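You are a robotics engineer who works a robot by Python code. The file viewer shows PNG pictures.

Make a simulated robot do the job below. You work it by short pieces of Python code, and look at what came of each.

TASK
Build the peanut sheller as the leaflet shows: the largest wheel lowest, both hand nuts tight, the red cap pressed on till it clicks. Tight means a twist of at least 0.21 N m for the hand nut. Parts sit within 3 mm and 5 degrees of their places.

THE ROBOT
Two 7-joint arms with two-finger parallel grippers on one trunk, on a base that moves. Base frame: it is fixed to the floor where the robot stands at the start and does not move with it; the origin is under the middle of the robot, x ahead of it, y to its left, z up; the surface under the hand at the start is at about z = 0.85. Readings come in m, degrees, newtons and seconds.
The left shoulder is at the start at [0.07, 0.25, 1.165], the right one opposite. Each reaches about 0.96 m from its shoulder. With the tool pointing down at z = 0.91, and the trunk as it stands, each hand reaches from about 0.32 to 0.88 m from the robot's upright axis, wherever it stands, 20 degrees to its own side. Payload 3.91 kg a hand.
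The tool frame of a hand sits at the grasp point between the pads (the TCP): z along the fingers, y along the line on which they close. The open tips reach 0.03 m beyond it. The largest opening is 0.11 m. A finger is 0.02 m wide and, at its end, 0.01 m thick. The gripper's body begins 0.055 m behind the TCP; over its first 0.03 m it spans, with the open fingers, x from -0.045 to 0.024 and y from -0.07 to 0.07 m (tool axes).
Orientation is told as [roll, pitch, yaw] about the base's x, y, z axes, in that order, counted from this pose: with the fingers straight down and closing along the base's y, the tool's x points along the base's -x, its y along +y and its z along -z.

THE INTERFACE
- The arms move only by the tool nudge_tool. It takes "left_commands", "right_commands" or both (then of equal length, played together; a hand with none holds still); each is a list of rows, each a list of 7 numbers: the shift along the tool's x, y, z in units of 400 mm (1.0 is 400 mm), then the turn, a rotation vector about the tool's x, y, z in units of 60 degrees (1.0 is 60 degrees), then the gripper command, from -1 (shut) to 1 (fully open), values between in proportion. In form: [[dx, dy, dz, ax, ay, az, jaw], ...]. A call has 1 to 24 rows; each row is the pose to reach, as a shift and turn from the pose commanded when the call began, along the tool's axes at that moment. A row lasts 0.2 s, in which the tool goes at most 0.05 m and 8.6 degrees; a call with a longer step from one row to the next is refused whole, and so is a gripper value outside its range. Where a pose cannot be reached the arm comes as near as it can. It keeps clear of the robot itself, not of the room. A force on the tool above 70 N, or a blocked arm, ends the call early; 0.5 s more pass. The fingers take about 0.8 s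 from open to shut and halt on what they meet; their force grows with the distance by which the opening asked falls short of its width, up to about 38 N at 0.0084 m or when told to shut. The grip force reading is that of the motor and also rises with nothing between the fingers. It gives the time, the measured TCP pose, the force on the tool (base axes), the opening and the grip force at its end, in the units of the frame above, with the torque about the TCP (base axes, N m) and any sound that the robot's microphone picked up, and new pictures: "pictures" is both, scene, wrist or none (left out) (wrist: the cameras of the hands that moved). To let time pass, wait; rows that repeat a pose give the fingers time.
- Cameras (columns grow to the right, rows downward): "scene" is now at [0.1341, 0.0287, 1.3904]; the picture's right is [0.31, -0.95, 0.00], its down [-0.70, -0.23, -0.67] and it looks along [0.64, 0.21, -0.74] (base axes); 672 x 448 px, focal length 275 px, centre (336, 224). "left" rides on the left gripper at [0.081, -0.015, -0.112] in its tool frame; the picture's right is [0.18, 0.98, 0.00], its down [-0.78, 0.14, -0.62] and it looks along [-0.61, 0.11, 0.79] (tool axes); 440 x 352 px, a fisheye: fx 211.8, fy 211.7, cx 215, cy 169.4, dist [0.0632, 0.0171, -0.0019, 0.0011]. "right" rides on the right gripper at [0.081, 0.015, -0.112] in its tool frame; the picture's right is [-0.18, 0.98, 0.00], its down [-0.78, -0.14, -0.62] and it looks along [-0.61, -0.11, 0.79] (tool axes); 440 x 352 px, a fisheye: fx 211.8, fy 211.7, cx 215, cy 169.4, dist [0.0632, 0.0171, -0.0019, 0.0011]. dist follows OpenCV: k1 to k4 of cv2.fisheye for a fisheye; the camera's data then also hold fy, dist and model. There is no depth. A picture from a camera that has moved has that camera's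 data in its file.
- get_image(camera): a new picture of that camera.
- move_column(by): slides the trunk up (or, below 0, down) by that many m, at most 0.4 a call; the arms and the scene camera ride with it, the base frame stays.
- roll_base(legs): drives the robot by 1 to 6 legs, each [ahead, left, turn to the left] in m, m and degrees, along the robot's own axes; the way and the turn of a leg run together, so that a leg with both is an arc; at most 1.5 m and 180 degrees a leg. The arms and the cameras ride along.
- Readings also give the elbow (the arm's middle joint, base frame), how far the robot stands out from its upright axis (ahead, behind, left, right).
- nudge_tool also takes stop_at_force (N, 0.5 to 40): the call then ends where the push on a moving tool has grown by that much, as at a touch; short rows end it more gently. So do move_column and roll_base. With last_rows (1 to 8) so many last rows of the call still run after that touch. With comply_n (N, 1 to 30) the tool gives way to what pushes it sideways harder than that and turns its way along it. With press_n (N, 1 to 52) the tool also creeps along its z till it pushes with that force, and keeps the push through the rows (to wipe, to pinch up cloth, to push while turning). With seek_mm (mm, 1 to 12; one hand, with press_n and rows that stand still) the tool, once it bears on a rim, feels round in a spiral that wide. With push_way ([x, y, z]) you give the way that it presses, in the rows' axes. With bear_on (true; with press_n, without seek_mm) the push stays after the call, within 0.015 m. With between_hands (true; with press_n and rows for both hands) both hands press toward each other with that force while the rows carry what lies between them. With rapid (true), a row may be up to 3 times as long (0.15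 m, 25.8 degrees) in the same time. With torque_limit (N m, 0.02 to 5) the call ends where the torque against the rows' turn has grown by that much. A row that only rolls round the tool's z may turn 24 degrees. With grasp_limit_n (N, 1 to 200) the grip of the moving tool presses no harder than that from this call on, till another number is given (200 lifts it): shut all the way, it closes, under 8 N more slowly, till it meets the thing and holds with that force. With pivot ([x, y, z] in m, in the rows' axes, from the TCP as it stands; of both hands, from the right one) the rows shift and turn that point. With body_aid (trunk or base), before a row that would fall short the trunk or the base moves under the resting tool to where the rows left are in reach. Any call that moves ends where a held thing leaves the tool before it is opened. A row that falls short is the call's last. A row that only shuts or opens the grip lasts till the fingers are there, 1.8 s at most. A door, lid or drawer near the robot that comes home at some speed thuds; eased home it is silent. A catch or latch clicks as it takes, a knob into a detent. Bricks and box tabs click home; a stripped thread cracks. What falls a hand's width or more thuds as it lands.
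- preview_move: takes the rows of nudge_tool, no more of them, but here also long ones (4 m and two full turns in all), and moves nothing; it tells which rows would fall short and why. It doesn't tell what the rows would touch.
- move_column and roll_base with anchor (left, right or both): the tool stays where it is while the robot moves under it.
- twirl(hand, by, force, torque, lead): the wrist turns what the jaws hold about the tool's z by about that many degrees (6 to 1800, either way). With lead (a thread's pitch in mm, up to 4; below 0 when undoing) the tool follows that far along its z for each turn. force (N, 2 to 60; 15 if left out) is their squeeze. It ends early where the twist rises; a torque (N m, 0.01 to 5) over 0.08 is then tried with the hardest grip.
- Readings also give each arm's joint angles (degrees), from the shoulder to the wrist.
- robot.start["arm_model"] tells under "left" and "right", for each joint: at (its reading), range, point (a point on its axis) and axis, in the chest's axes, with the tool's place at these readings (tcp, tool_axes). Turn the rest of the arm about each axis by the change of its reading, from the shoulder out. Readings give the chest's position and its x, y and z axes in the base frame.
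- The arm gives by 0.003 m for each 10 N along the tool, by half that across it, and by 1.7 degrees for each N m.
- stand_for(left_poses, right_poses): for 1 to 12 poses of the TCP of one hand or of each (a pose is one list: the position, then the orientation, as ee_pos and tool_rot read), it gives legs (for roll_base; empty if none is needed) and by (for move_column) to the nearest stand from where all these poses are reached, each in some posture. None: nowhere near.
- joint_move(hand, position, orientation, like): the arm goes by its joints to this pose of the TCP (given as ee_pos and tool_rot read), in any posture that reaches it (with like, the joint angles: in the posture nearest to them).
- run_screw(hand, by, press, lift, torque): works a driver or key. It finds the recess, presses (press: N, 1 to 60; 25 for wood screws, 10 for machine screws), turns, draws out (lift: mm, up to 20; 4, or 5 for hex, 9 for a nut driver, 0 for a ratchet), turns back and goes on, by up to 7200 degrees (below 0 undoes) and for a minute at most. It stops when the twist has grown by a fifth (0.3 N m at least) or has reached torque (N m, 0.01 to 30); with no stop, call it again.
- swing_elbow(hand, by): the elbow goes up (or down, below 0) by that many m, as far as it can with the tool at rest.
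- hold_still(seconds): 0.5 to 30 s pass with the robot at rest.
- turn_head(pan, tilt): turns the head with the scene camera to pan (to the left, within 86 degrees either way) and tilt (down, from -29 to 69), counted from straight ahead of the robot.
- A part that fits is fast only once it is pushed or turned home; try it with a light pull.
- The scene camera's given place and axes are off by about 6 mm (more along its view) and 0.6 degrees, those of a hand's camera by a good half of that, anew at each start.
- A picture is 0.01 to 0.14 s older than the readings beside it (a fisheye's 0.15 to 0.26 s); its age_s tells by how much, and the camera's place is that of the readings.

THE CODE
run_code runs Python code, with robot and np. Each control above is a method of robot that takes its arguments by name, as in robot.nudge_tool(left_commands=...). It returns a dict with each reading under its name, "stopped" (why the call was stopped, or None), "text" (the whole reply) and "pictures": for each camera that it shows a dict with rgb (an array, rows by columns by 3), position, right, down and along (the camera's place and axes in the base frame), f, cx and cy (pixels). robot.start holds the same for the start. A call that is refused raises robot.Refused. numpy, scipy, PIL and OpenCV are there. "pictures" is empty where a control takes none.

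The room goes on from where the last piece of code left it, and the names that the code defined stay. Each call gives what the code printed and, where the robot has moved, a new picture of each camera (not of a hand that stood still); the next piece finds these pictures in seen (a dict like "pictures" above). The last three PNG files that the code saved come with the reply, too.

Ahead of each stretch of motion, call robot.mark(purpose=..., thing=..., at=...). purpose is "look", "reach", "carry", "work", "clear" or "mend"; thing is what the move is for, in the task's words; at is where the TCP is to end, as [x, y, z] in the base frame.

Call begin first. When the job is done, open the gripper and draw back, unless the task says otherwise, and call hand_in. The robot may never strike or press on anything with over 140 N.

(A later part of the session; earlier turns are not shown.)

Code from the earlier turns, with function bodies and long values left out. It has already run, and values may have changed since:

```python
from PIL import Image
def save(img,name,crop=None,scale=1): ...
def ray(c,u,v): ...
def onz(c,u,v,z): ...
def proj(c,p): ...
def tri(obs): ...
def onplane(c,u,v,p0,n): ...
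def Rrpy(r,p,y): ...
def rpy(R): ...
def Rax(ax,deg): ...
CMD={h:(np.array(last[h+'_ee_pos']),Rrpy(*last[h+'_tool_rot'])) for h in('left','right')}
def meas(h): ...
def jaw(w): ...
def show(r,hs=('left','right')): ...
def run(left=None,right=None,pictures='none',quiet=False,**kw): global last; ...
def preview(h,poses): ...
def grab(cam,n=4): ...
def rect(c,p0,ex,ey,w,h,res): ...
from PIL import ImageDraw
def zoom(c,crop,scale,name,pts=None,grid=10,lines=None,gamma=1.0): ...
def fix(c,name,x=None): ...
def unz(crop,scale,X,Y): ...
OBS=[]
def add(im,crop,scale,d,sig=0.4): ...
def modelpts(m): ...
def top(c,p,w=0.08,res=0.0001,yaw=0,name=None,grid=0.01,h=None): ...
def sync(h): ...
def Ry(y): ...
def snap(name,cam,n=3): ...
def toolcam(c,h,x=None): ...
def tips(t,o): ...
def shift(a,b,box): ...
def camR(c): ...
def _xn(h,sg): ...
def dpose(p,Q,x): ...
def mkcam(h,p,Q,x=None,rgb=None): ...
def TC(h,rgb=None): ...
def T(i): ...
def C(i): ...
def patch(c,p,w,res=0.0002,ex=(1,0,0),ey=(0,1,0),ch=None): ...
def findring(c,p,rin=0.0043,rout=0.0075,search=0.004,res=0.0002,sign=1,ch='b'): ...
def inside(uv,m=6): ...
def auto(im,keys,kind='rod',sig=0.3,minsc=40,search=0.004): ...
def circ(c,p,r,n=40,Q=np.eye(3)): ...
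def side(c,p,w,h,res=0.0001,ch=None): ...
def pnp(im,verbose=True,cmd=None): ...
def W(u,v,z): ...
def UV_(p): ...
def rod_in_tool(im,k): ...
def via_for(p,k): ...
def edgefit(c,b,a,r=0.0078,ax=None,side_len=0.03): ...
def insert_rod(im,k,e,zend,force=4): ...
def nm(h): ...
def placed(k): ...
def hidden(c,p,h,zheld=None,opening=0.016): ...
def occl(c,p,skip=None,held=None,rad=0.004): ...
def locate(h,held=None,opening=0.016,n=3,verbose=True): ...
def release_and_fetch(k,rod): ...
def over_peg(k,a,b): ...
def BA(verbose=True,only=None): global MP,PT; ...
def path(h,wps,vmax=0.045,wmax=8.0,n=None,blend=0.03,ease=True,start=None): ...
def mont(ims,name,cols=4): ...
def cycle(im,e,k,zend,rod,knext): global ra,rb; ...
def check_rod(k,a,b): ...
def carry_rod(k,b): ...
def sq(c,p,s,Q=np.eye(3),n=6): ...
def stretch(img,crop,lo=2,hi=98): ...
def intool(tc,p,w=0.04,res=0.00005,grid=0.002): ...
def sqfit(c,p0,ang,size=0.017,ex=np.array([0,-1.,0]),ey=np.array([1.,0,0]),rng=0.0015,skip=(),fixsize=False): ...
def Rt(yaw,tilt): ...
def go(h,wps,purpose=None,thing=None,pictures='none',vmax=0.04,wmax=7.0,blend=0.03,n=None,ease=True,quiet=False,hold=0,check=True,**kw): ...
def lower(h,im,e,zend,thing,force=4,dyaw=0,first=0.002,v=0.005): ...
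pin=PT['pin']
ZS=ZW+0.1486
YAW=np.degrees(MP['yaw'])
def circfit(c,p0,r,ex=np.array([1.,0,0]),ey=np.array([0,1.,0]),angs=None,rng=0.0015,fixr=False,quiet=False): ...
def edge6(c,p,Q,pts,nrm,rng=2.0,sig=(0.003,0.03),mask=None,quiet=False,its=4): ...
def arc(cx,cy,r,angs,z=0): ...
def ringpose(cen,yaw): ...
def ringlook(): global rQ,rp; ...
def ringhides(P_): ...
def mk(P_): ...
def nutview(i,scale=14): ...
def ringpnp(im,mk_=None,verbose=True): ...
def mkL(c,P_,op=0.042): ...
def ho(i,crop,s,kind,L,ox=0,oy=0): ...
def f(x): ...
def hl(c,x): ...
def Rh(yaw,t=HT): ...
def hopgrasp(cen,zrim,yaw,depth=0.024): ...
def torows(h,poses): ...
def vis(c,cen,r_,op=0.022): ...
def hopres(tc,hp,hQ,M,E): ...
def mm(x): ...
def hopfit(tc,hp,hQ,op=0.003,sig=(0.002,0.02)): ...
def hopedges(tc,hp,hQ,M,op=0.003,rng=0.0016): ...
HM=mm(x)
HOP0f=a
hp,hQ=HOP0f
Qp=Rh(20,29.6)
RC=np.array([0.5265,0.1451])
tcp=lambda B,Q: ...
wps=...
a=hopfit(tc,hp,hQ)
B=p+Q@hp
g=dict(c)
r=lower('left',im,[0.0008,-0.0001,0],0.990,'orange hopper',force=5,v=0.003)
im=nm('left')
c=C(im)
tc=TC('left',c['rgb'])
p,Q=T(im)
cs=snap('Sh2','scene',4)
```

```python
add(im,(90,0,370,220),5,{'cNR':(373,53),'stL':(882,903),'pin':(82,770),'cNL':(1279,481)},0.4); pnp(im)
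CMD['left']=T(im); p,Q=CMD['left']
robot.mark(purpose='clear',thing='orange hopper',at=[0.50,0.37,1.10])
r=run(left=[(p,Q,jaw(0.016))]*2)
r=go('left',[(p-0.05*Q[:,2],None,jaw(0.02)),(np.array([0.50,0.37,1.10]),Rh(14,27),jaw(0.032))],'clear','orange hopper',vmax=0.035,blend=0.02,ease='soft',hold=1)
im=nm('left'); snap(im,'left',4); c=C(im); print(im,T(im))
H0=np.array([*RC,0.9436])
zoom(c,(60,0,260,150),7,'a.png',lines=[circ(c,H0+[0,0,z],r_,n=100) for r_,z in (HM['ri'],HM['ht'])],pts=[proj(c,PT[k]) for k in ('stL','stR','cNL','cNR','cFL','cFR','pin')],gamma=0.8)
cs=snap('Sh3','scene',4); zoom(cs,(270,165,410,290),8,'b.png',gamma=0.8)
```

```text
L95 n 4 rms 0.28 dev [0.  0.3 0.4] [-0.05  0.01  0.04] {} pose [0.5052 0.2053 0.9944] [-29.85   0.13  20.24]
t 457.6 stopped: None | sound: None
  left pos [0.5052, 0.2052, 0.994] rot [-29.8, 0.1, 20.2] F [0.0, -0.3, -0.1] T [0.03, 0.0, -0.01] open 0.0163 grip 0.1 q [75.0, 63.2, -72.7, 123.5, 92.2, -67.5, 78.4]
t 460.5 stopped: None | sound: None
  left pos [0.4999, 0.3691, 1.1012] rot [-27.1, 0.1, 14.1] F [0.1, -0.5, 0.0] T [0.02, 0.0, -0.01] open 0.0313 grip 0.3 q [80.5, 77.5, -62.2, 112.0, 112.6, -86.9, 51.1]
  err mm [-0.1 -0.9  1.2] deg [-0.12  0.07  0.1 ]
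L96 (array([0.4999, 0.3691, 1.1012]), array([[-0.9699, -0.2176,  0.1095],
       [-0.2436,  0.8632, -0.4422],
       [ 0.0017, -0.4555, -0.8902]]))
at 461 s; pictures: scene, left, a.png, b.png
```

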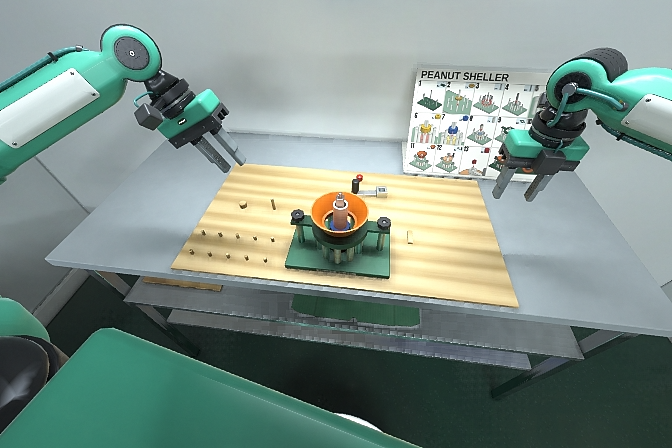

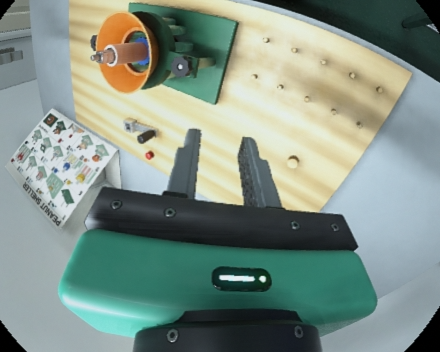

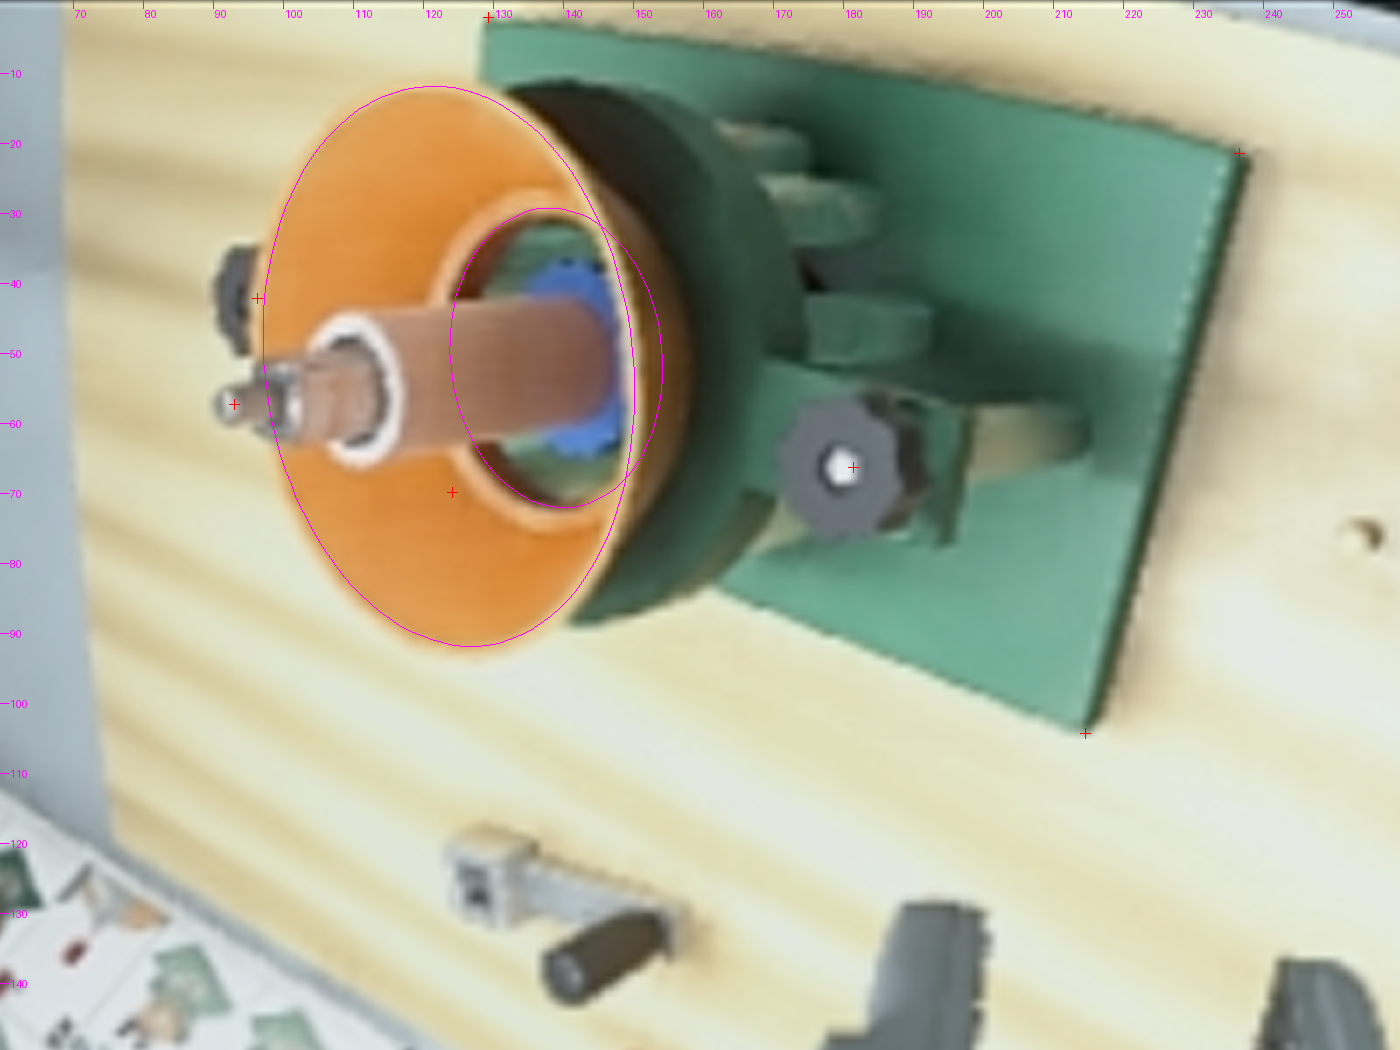

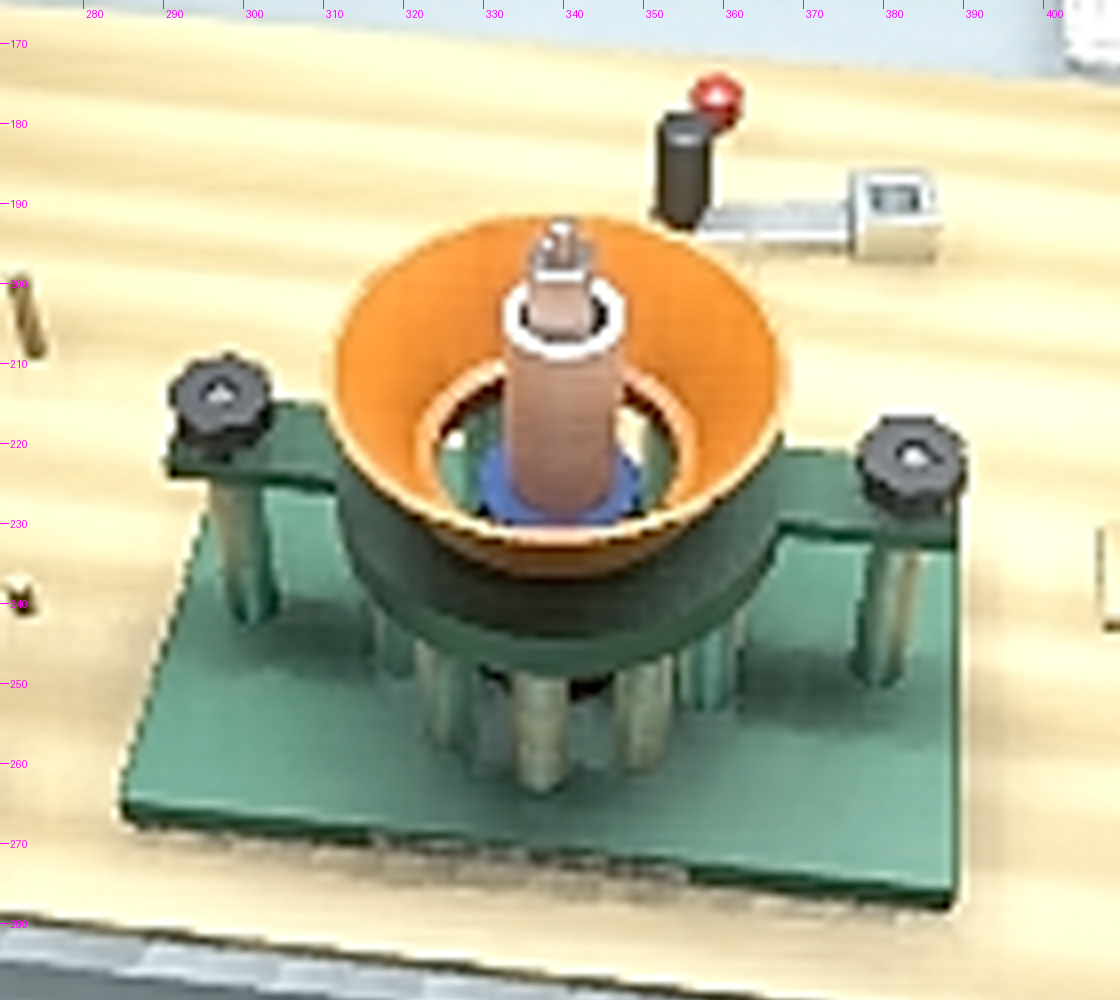

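```python
add(im,(60,0,260,150),7,{'cNR':(485,21),'stL':(842,467),'pin':(227,404),'cNL':(1237,153),'cFL':(1083,735),'knob':(568,973),'crank':(474,887)},0.5); pnp(im); IML=im
add('L89',(160,20,440,250),6,{'cNR':(206,103),'cNL':(1402,232),'stL':(1508,793),'pin':(1313,1162)},0.5); pnp('L89')
print(ZS,pin)
P0=np.array([*pin[:2],ZS]); ims=[]
for i in ('L82','L83','L88','L89','L91','L94','L95'):
    t=top(C(i),P0,0.03,0.00007,yaw=YAW,grid=0.005); d=ImageDraw.Draw(t); W_=t.size[0]/2-.5; s_=0.00765/0.00007; d.rectangle([W_-s_,W_-s_,W_+s_,W_+s_],outline=(255,0,255)); d.text((5,5),i,fill=(255,0,255)); ims.append(t)
mont(ims,'a.png',4)
```

```text
L96 n 7 rms 0.61 dev [-0.5  0.7 -0.5] [ 0.01  0.01 -0.02] {'stL': [1.0, 0.2]} pose [0.4994 0.3698 1.1007] [-27.09   0.1   14.08]
L89 n 4 rms 0.96 dev [ 0.8  0.4 -0. ] [0.02 0.03 0.  ] {'cNL': [0.9, 0.3], 'stL': [-0.7, -1.3]} pose [0.5433 0.0522 0.9902] [ 0.02 -0.07  0.  ]
1.0259156666755012 [0.526  0.1451 1.0379]
at 461 s; pictures: a.png
```

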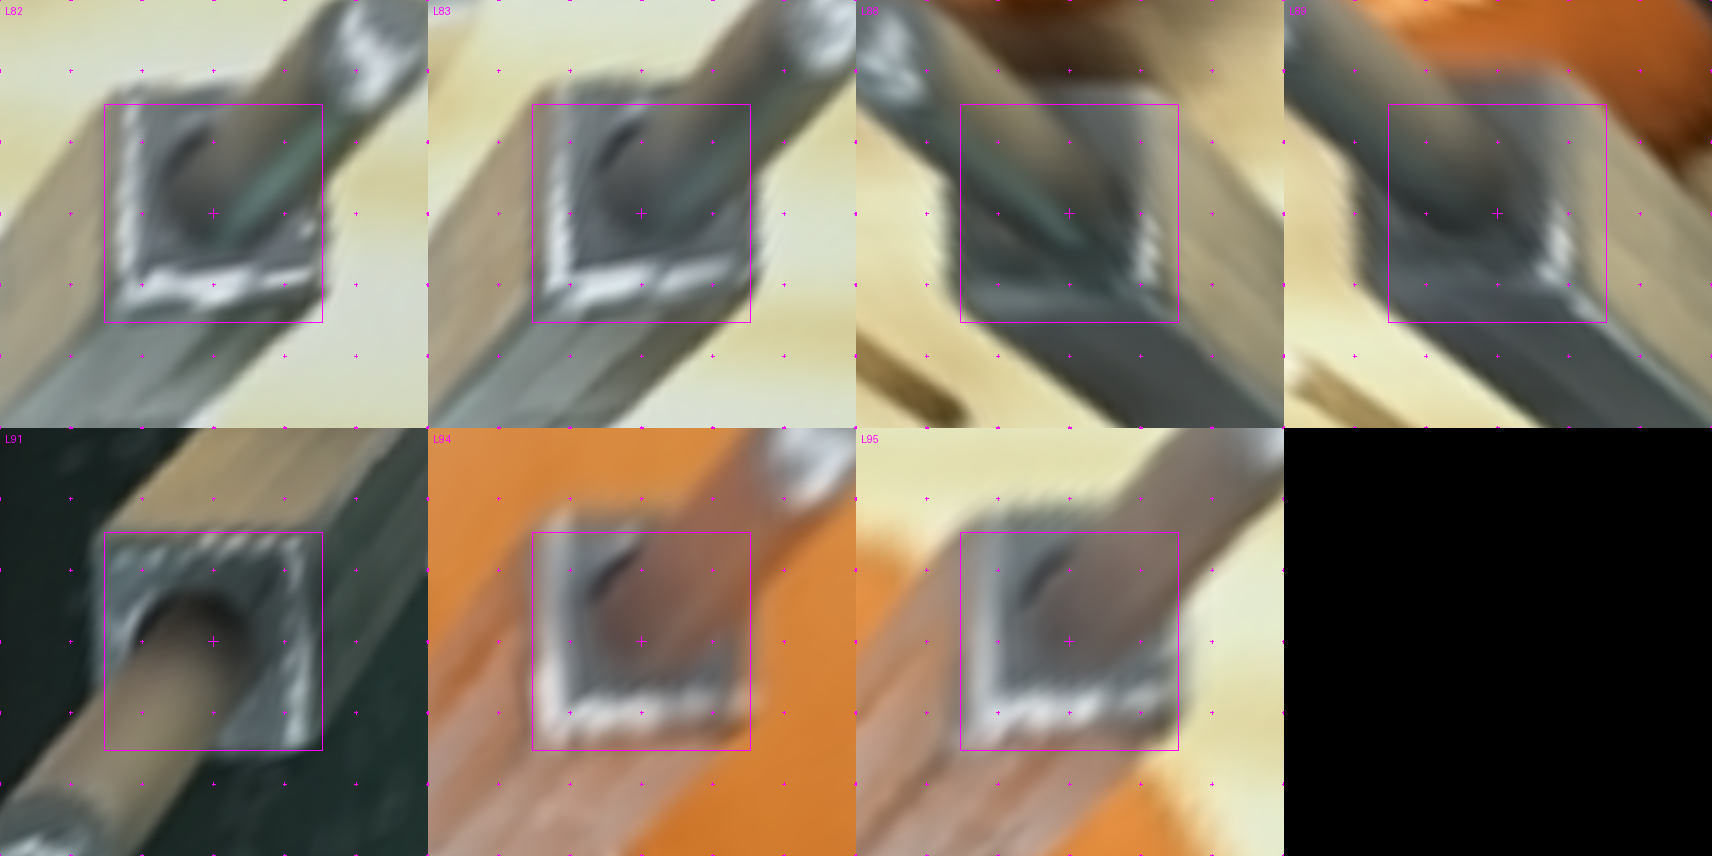

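```python
SHT=np.array([*(pin[:2]+0.0007*np.array([np.cos(np.radians(YAW)),np.sin(np.radians(YAW))])+0.0003*np.array([-np.sin(np.radians(YAW)),np.cos(np.radians(YAW))])),1.0265]); print(SHT)
CMD['right']=meas('right'); ck=PT['crank']
r=go('right',[(np.array([0.725,0.03,1.0]),Ry(-232),jaw(0.046)),(np.array([ck[0],ck[1],0.935]),Ry(-251.1),jaw(0.046))],'reach','crank',vmax=0.035,wmax=8,blend=0.04,ease='soft',hold=1)
print(r['right_elbow'])
im=nm('right'); snap(im,'right',4); c=C(im); print(im,T(im))
zoom(c,(100,40,440,240),5,'a.png',pts=[proj(c,PT[k]) for k in ('crank','knob','cap','cFR','cFL','stR','cNR')],gamma=0.9)
top(c,ck,0.06,0.00008,yaw=18.9,name='b.png',grid=0.005)
```

```text
[0.5267 0.1455 1.0265]
t 464.0 stopped: None | sound: None
  right pos [0.7529, 0.089, 0.9336] rot [0.1, 0.0, 109.1] F [-1.1, 0.3, -0.9] T [0.0, -0.04, -0.01] open 0.0467 grip 0.1 q [88.5, -13.4, -96.5, 27.2, -85.2, 85.7, 111.5]
  err mm [ 2.   0.2 -1.4] deg [-0.03  0.09  0.2 ]
[0.4554, -0.1396, 1.1533]
R97 (array([0.7529, 0.089 , 0.9336]), array([[ 0.3272, -0.9449, -0.0016],
       [-0.9449, -0.3272, -0.0006],
       [ 0.    ,  0.0017, -1.    ]]))
at 464 s; pictures: scene, right, a.png, b.png
```

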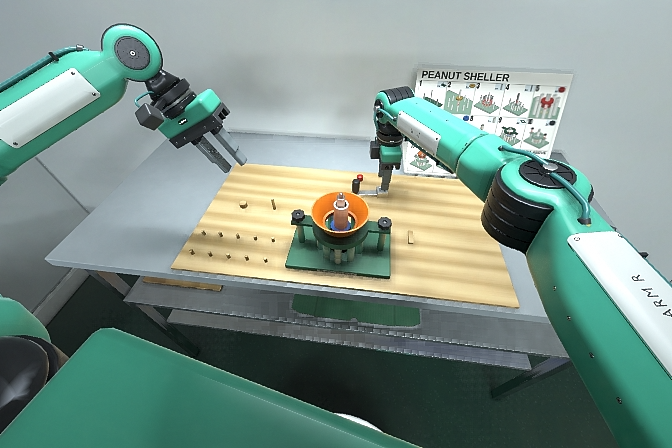

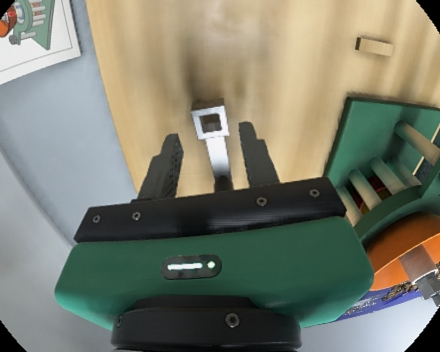

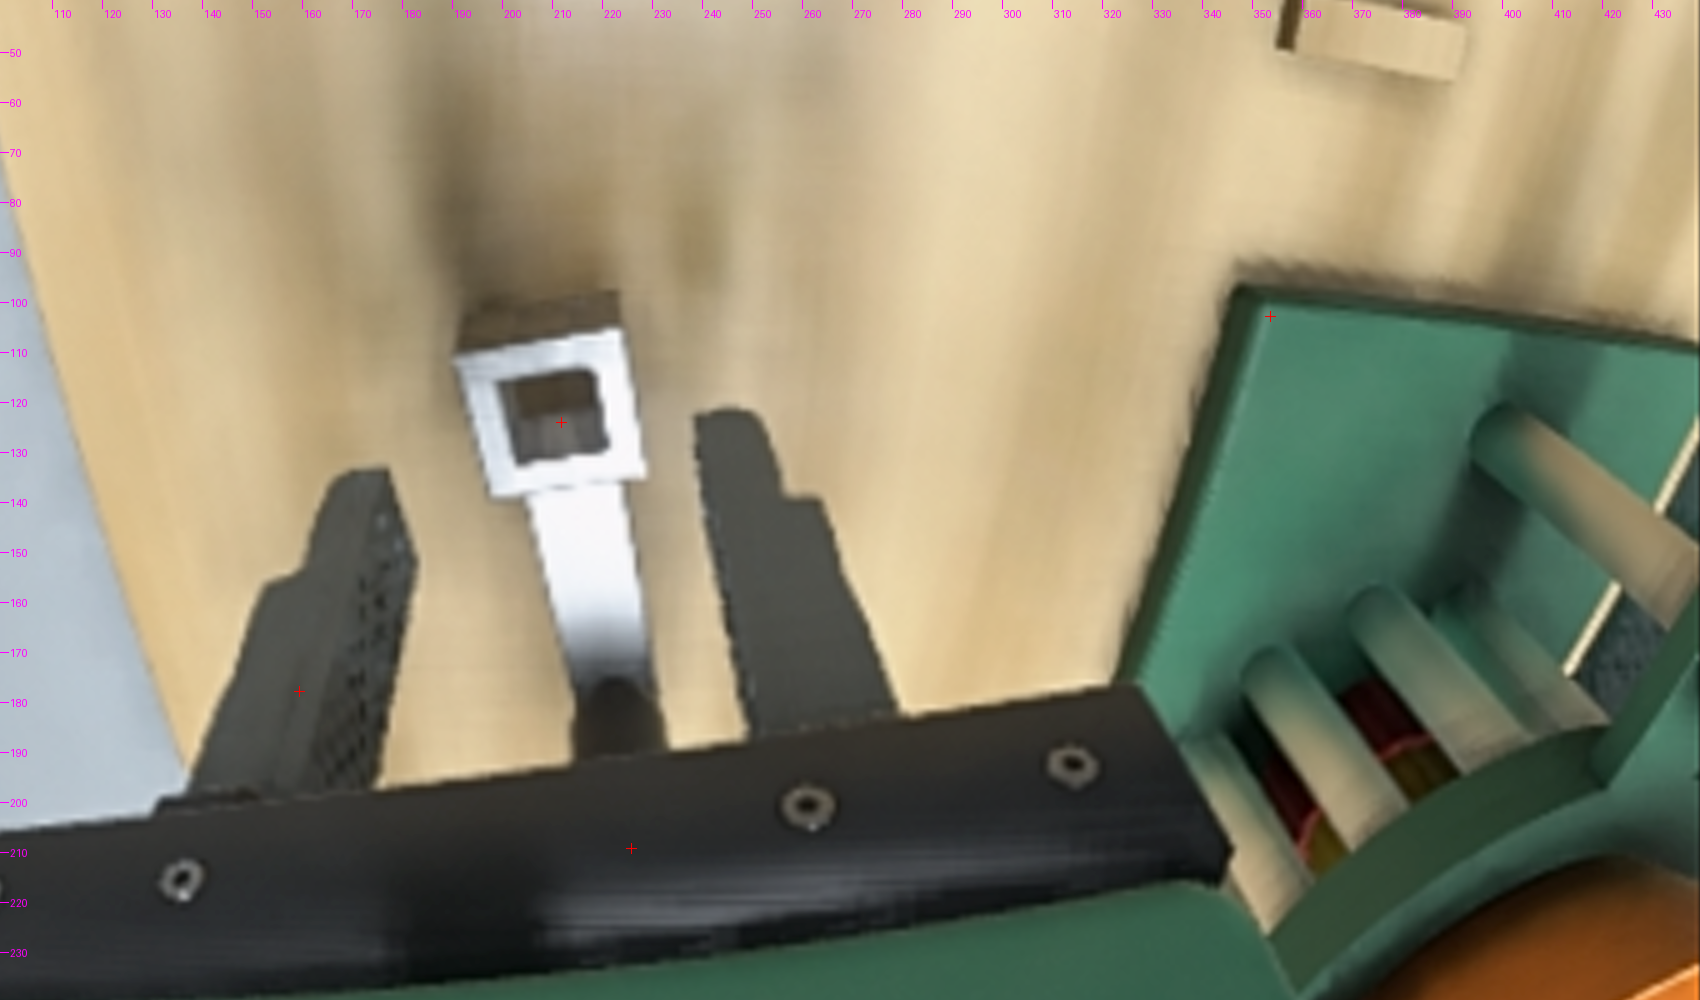

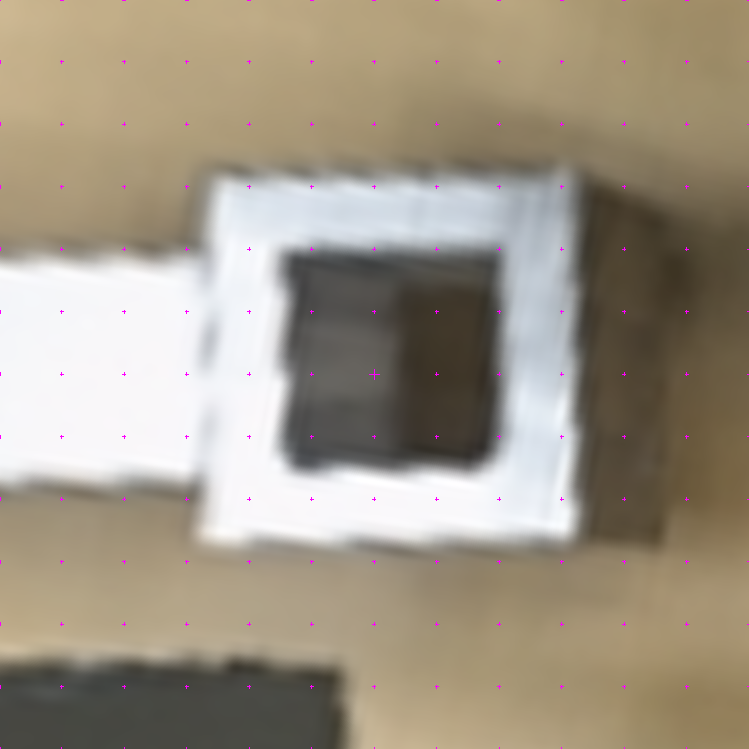

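```python
q,ang,sz=sqfit(c,ck+[0.0016,-0.0008,0],18.9,0.0172,ex=np.array([0,-1.,0]),ey=np.array([-1.,0,0]))
OBS.append((im,'crank',*proj(c,q),0.3)); add(im,(100,40,440,240),5,{'cFR':(1260,303)},0.6); pnp(im); c=C(im)
q,ang,sz=sqfit(c,ck,18.9,0.0172,ex=np.array([0,-1.,0]),ey=np.array([-1.,0,0])); q2,ang2,sz2=sqfit(c,ck,18.9,0.0295,ex=np.array([0,-1.,0]),ey=np.array([-1.,0,0]))
CMD['right']=T(im); yw=(ang+ang2)/2+90
assert abs(yw-109)<2
r=go('right',[(np.array([q[0],q[1],0.893]),Ry(yw),jaw(0.040))],'reach','crank',vmax=0.02,ease='soft')
p,Q=CMD['right']
r=run(right=[(p,Q,-1.0)],grasp_limit_n=36)
im=nm('right'); snap(im,'right',4); c=C(im); tc=TC('right',c['rgb'])
zoom(c,(100,40,440,240),5,'a.png',pts=[proj(c,PT[k]) for k in ('crank','knob','cap','cFR','cFL','stR','cNR')],gamma=0.9)
```

```text
square: n 20 rms 0.19 mm, centre [752.46  87.83 877.98] turn 18.5 size 17.55
R97 n 2 rms 1.17 dev [-1.6  0.9  0.4] [-0.02  0.01 -0.08] {'cFR': [1.1, 1.3]} pose [0.7513 0.0899 0.934 ] [  0.12   0.01 109.02]
square: n 20 rms 0.19 mm, centre [750.79  88.88 877.98] turn 18.4 size 17.58
square: n 20 rms 0.34 mm, centre [750.7   89.02 877.98] turn 18.6 size 29.17
t 466.3 stopped: None | sound: None
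  right pos [0.7502, 0.0877, 0.8949] rot [-0.2, 0.0, 108.6] F [-0.3, 0.5, -0.2] T [-0.02, -0.03, 0.0] open 0.041 grip 0.3 q [85.5, -13.4, -97.6, 27.2, -86.3, 82.7, 112.0]
  err mm [-0.6 -1.2  1.9] deg [ 0.06 -0.19  0.1 ]
t 467.0 stopped: None | sound: None
  right pos [0.7499, 0.088, 0.8951] rot [-0.1, 0.0, 108.6] F [0.2, -0.3, 0.2] T [0.02, -0.01, 0.03] open 0.0293 grip 37.8 q [85.5, -13.5, -97.6, 27.0, -86.3, 82.8, 111.9]
at 467 s; pictures: scene, right, a.png
```

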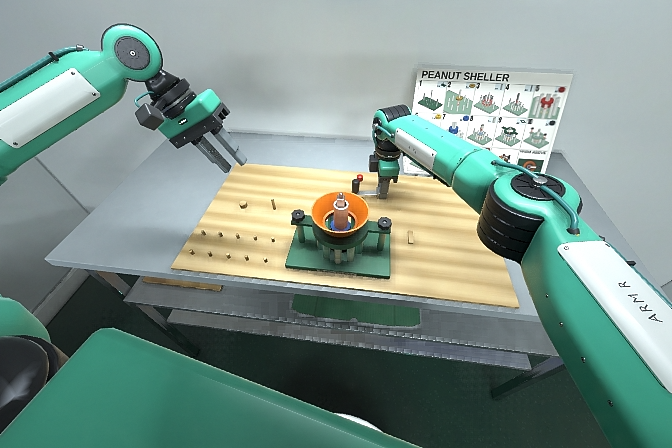

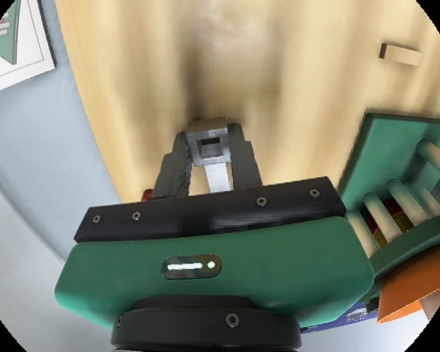

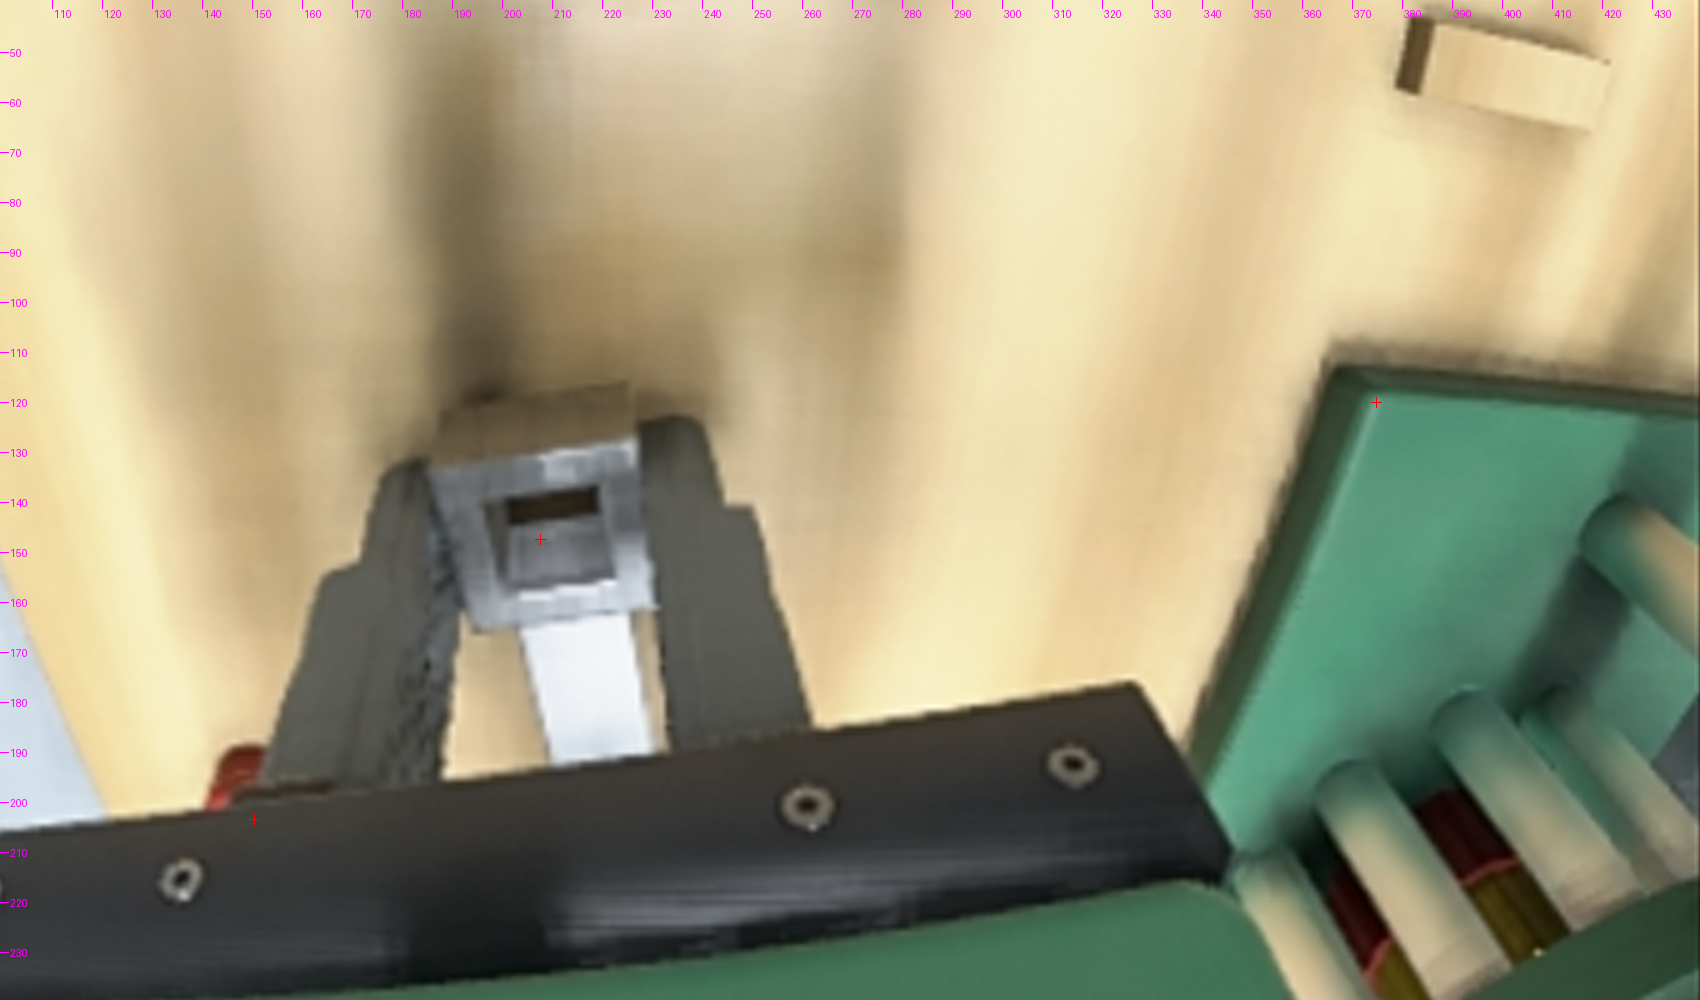

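```python
add(im,(100,40,440,240),5,{'cFR':(1372,393)},0.6); pnp(im); p,Q=T(im); print(Q.T@(ck-p))
for z in (0.0155,0.017):
    a=sqfit(tc,np.array([-0.0005,0,z]),0,0.0175,ex=np.array([0,1.,0]),ey=np.array([-1.,0,0])); b=sqfit(tc,np.array([-0.0005,0,z]),0,0.0292,ex=np.array([0,1.,0]),ey=np.array([-1.,0,0]),rng=0.001)
    for XY in ((427,467),(638,437),(470,631),(657,606)): print(onz(tc,*unz((100,40,440,240),5,*XY),z),end=' ')
    print('bottom',[onz(tc,*unz((100,40,440,240),5,*XY),z+0.0188) for XY in((441,410),(627,381))])
Image.fromarray(rect(tc,np.array([0,0,0.0165]),(0,1,0),(-1,0,0),0.05,0.05,0.00007)).save('a.png')
```

```text
R98 n 1 rms 0.72 dev [-0.9  0.7  0.4] [-0.07  0.   -0.07] {} pose [0.749  0.0887 0.8955] [ -0.08   0.06 108.53]
[ 0.0005 -0.0018  0.0175]
square: n 20 rms 0.27 mm, centre [ 0.18  0.16 15.5 ] turn -1.2 size 17.03
square: n 20 rms 0.31 mm, centre [ 0.46  0.01 15.5 ] turn -1.4 size 29.04
[ 0.0157 -0.0143  0.0155] [0.0148 0.0157 0.0155] [-0.014  -0.0152  0.0155] [-0.0146  0.0144  0.0155] bottom [array([ 0.0156, -0.0142,  0.0343]), array([0.0151, 0.0151, 0.0343])]
square: n 20 rms 0.26 mm, centre [-0.76 -0.03 17.  ] turn -0.9 size 17.21
square: n 20 rms 0.34 mm, centre [-0.67 -0.22 17.  ] turn -2.6 size 29.62
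[ 0.0149 -0.0147  0.017 ] [0.0141 0.0157 0.017 ] [-0.0151 -0.0156  0.017 ] [-0.0157  0.0143  0.017 ] bottom [array([ 0.0149, -0.0146,  0.0358]), array([0.0144, 0.0151, 0.0358])]
at 467 s; pictures: a.png
```

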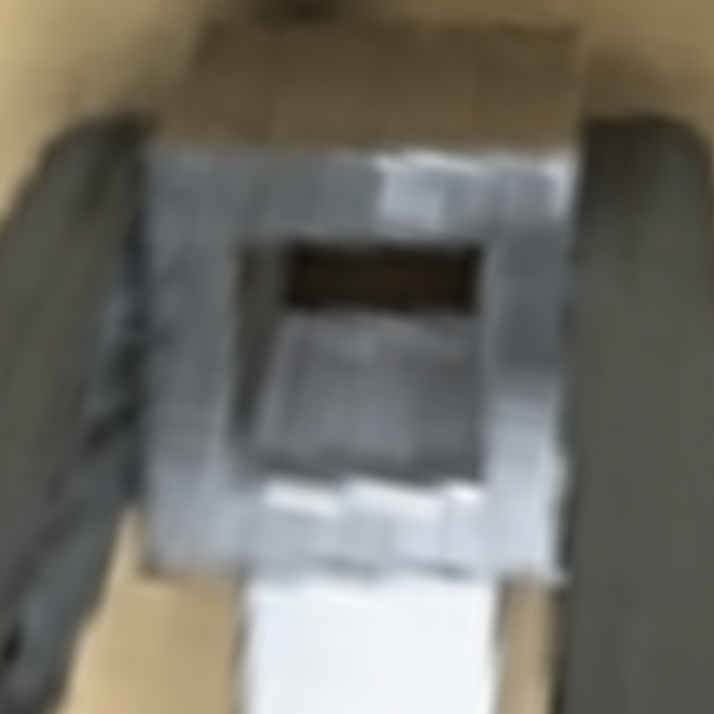

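```python
HUB=np.array([-0.0003,0.0,0.0351]); Qc=Ry(-76.5); CMD['right']=T(im); p,Q=CMD['right']
t=np.array([*SHT[:2],1.033])-Qc@HUB
wps=[(p+[-0.003,0,0.05],Ry(110),None),(np.array([0.715,0.095,1.035]),Ry(150),None),(np.array([0.64,0.115,1.092]),Ry(225),None),(np.array([t[0],t[1],1.094]),Qc,None),(t,Qc,None)]
pp=path('right',wps,vmax=0.035,wmax=8,blend=0.015,ease='soft')
# clearance of the crank's underside from pin, hopper and nuts
def clr(pp):
    m=[]
    for p_,Q_,j in pp:
        S=np.array([p_+Q_@[x_,y_,0.0351] for x_ in np.linspace(-0.09,0.015,22) for y_ in(-0.014,0,0.014)]); d=np.linalg.norm(S[:,:2]-pin[:2],axis=1)
        m.append(min(np.hypot(np.maximum(d-0.012,0),np.maximum(S[:,2]-1.038,0)).min(),np.hypot(np.maximum(d-0.11,0),np.maximum(S[:,2]-0.99,0)).min()))
    return np.round(np.array(m)*1e3)
print(len(pp),clr(pp)); print(np.round([q[0] for q in pp[-9:]],4))
```

```text
28 [71. 66. 49. 33. 18.  5.  9. 16. 22. 28. 34. 40. 46. 52. 58. 64. 67. 66. 55. 41. 29. 21. 21. 19.  8.  0.  0.  0.]
[[0.5865 0.1295 1.0929]
 [0.5712 0.1337 1.0932]
 [0.5559 0.1378 1.0935]
 [0.5406 0.142  1.0938]
 [0.5294 0.145  1.0918]
 [0.5266 0.1458 1.0809]
 [0.5266 0.1458 1.0722]
 [0.5266 0.1458 1.0688]
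 [0.5266 0.1458 1.0681]]
at 467 s; pictures: none, as the robot has not moved
```

```python
r=go('right',wps,'carry','crank',vmax=0.035,wmax=8,blend=0.015,ease='soft',hold=1)
im=nm('right'); snap(im,'right',4); c=C(im); tc=TC('right',c['rgb']); print(im,T(im))
zoom(c,(80,0,340,210),6,'a.png',pts=[proj(c,PT[k]) for k in ('stL','stR','cFR','cFL','cNL','cNR','pin')],gamma=0.8)
cl=snap('Lc1','left',4); cs=snap('Sc1','scene',4)
mont([zoom(cl,(50,20,130,100),10,None),zoom(cs,(315,170,395,230),12,None)],'b.png')
```

```text
t 474.0 stopped: None | sound: None
  right pos [0.5278, 0.1453, 1.0656] rot [0.1, 0.3, -76.8] F [0.2, -0.3, -1.8] T [0.01, 0.01, 0.0] open 0.0293 grip 38.5 q [97.9, -1.1, -85.2, 82.3, -83.0, 95.2, -19.2]
  err mm [ 1.2 -0.5 -2.5] deg [ 0.31 -0.03 -0.3 ]
R99 (array([0.5278, 0.1453, 1.0656]), array([[-0.2283,  0.9736,  0.0005],
       [ 0.9736,  0.2283,  0.0055],
       [ 0.0052,  0.0017, -1.    ]]))
at 474 s; pictures: scene, right, a.png, b.png
```

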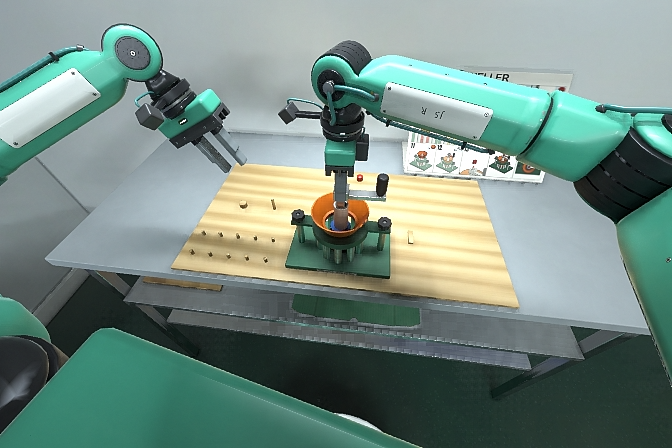

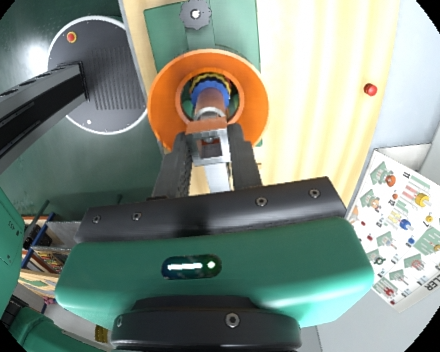

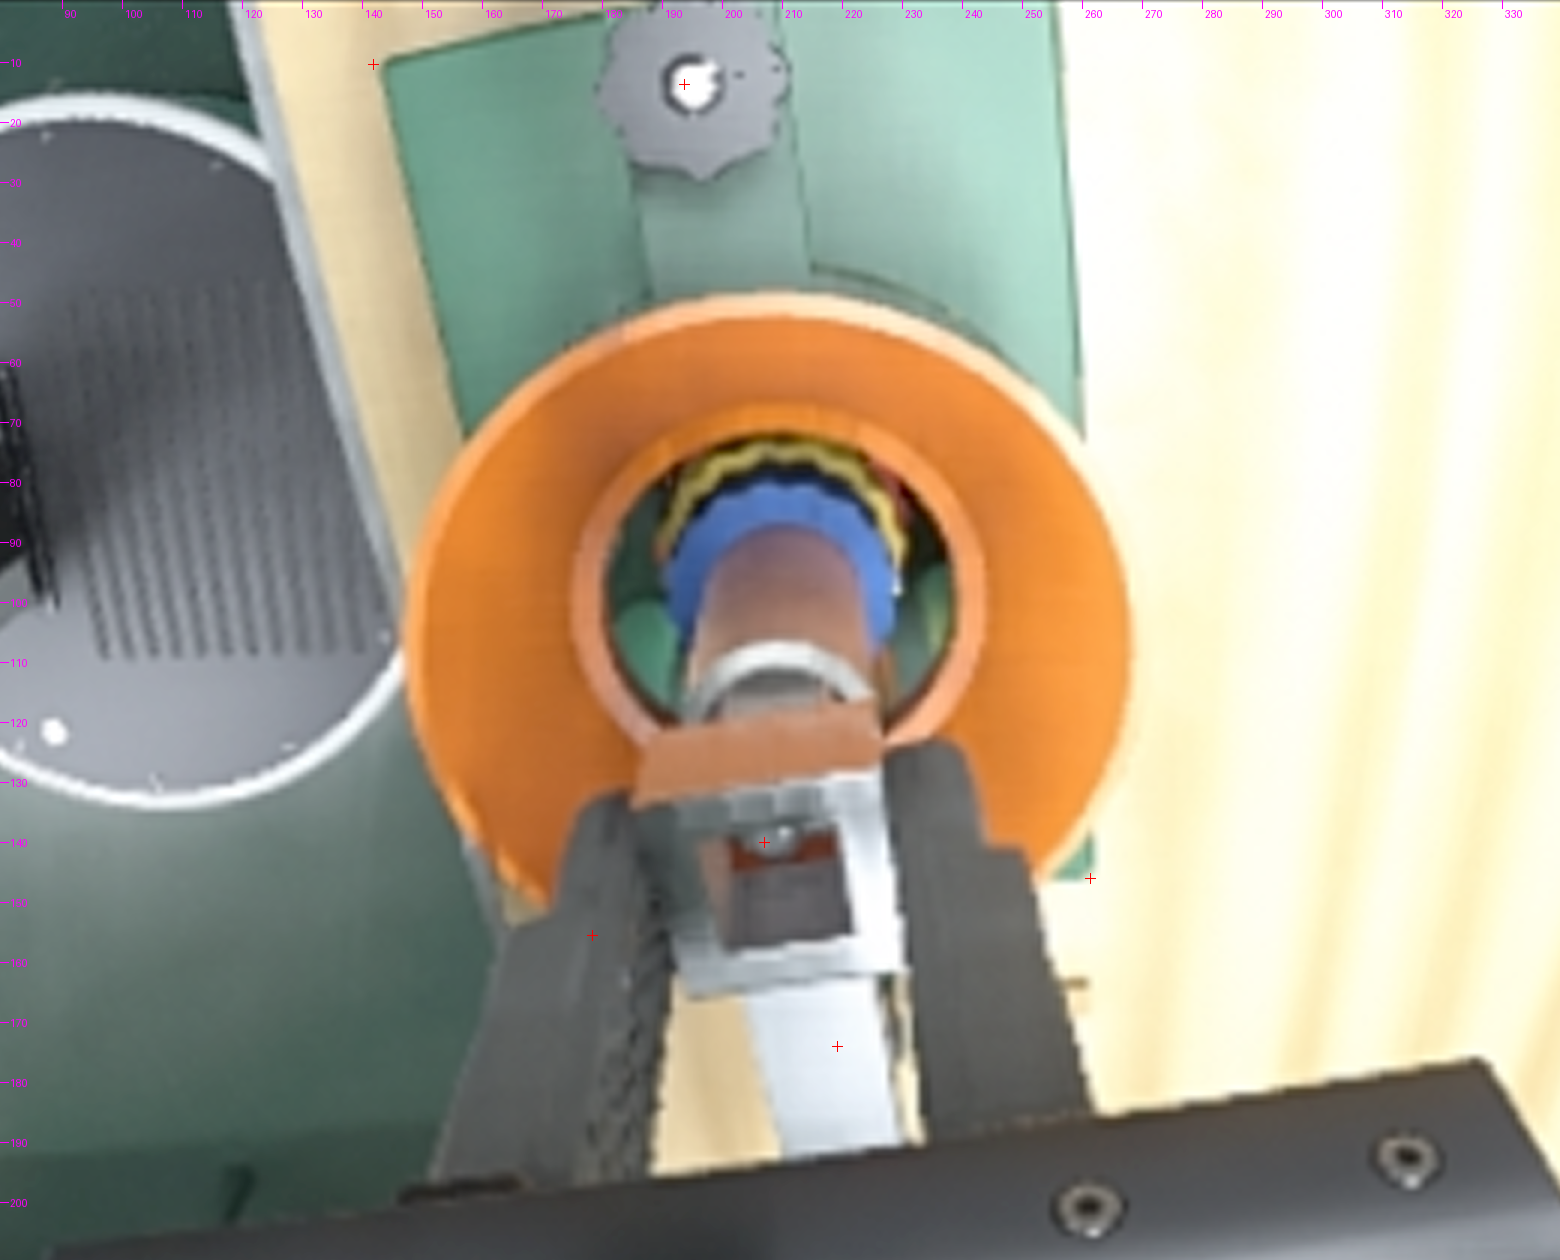

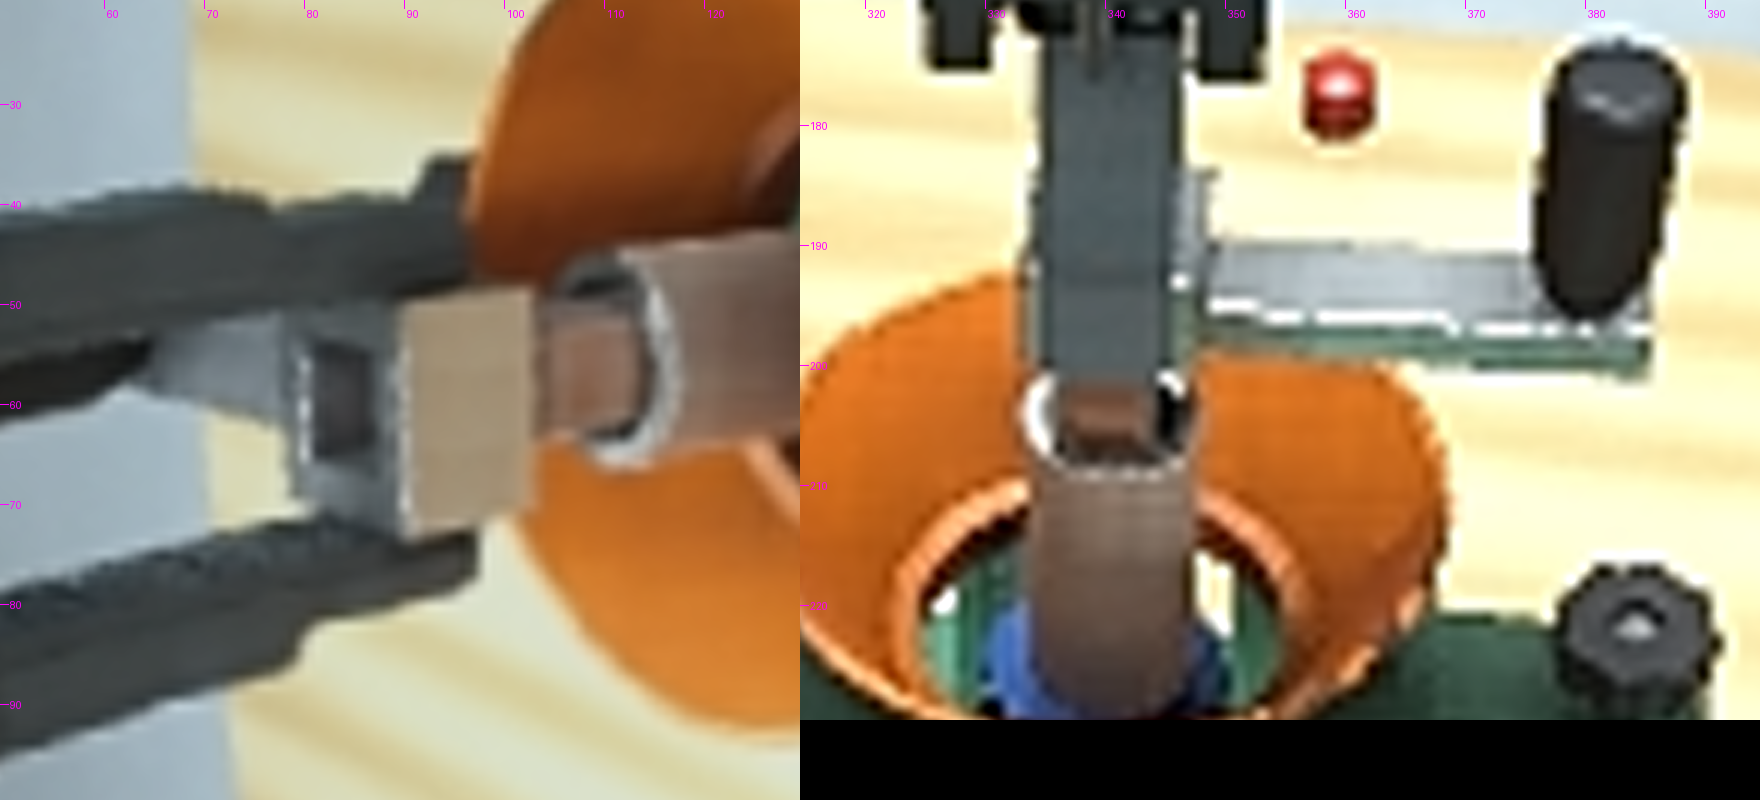

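```python
add(im,(80,0,340,210),6,{'stL':(694,84),'cNL':(382,63),'cFR':(1095,878)},0.4); OBS.append((im,'cap',371.0,90.3,0.8)); pnp(im); c=C(im); p,Q=T(im)
hb=p+Q@HUB; print('hub bottom',hb,'off',(hb-SHT)*1e3)
cL=mkcam('left',*T(IML),rgb=cl['rgb']); Qh=Rax([0,0,1],rpy(Q)[2]-1.2); Qs=Rax([0,0,1],12.5)
mont([zoom(c,(180,100,240,170),12,None,lines=[circ(c,pin,0.0028),circ(c,pin-[0,0,0.001],0.00385),sq(c,np.array([*SHT[:2],1.006]),0.0153,Qs),sq(c,SHT,0.0153,Qs)]),
      zoom(cL,(70,35,125,85),16,None,lines=[sq(cL,hb,0.0293,Qh),sq(cL,hb+[0,0,0.0188],0.0293,Qh),sq(cL,hb+[0,0,0.0188],0.0173,Qh),sq(cL,np.array([*SHT[:2],1.015]),0.0153,Qs),circ(cL,np.array([*pin[:2],1.006]),0.0155)]),],'a.png')
zoom(c,(355,75,385,105),14,'b.png',pts=[proj(c,PT['cap'])])
```

```text
R99 n 4 rms 0.69 dev [-1.4  0.   0.3] [-0.04 -0.02  0.01] {'cap': [1.3, 0.3]} pose [0.5264 0.1453 1.0659] [  0.11   0.25 -76.79]
hub bottom [0.5265 0.1452 1.0308] off [-0.117  -0.3293  4.3339]
at 474 s; pictures: a.png, b.png
```

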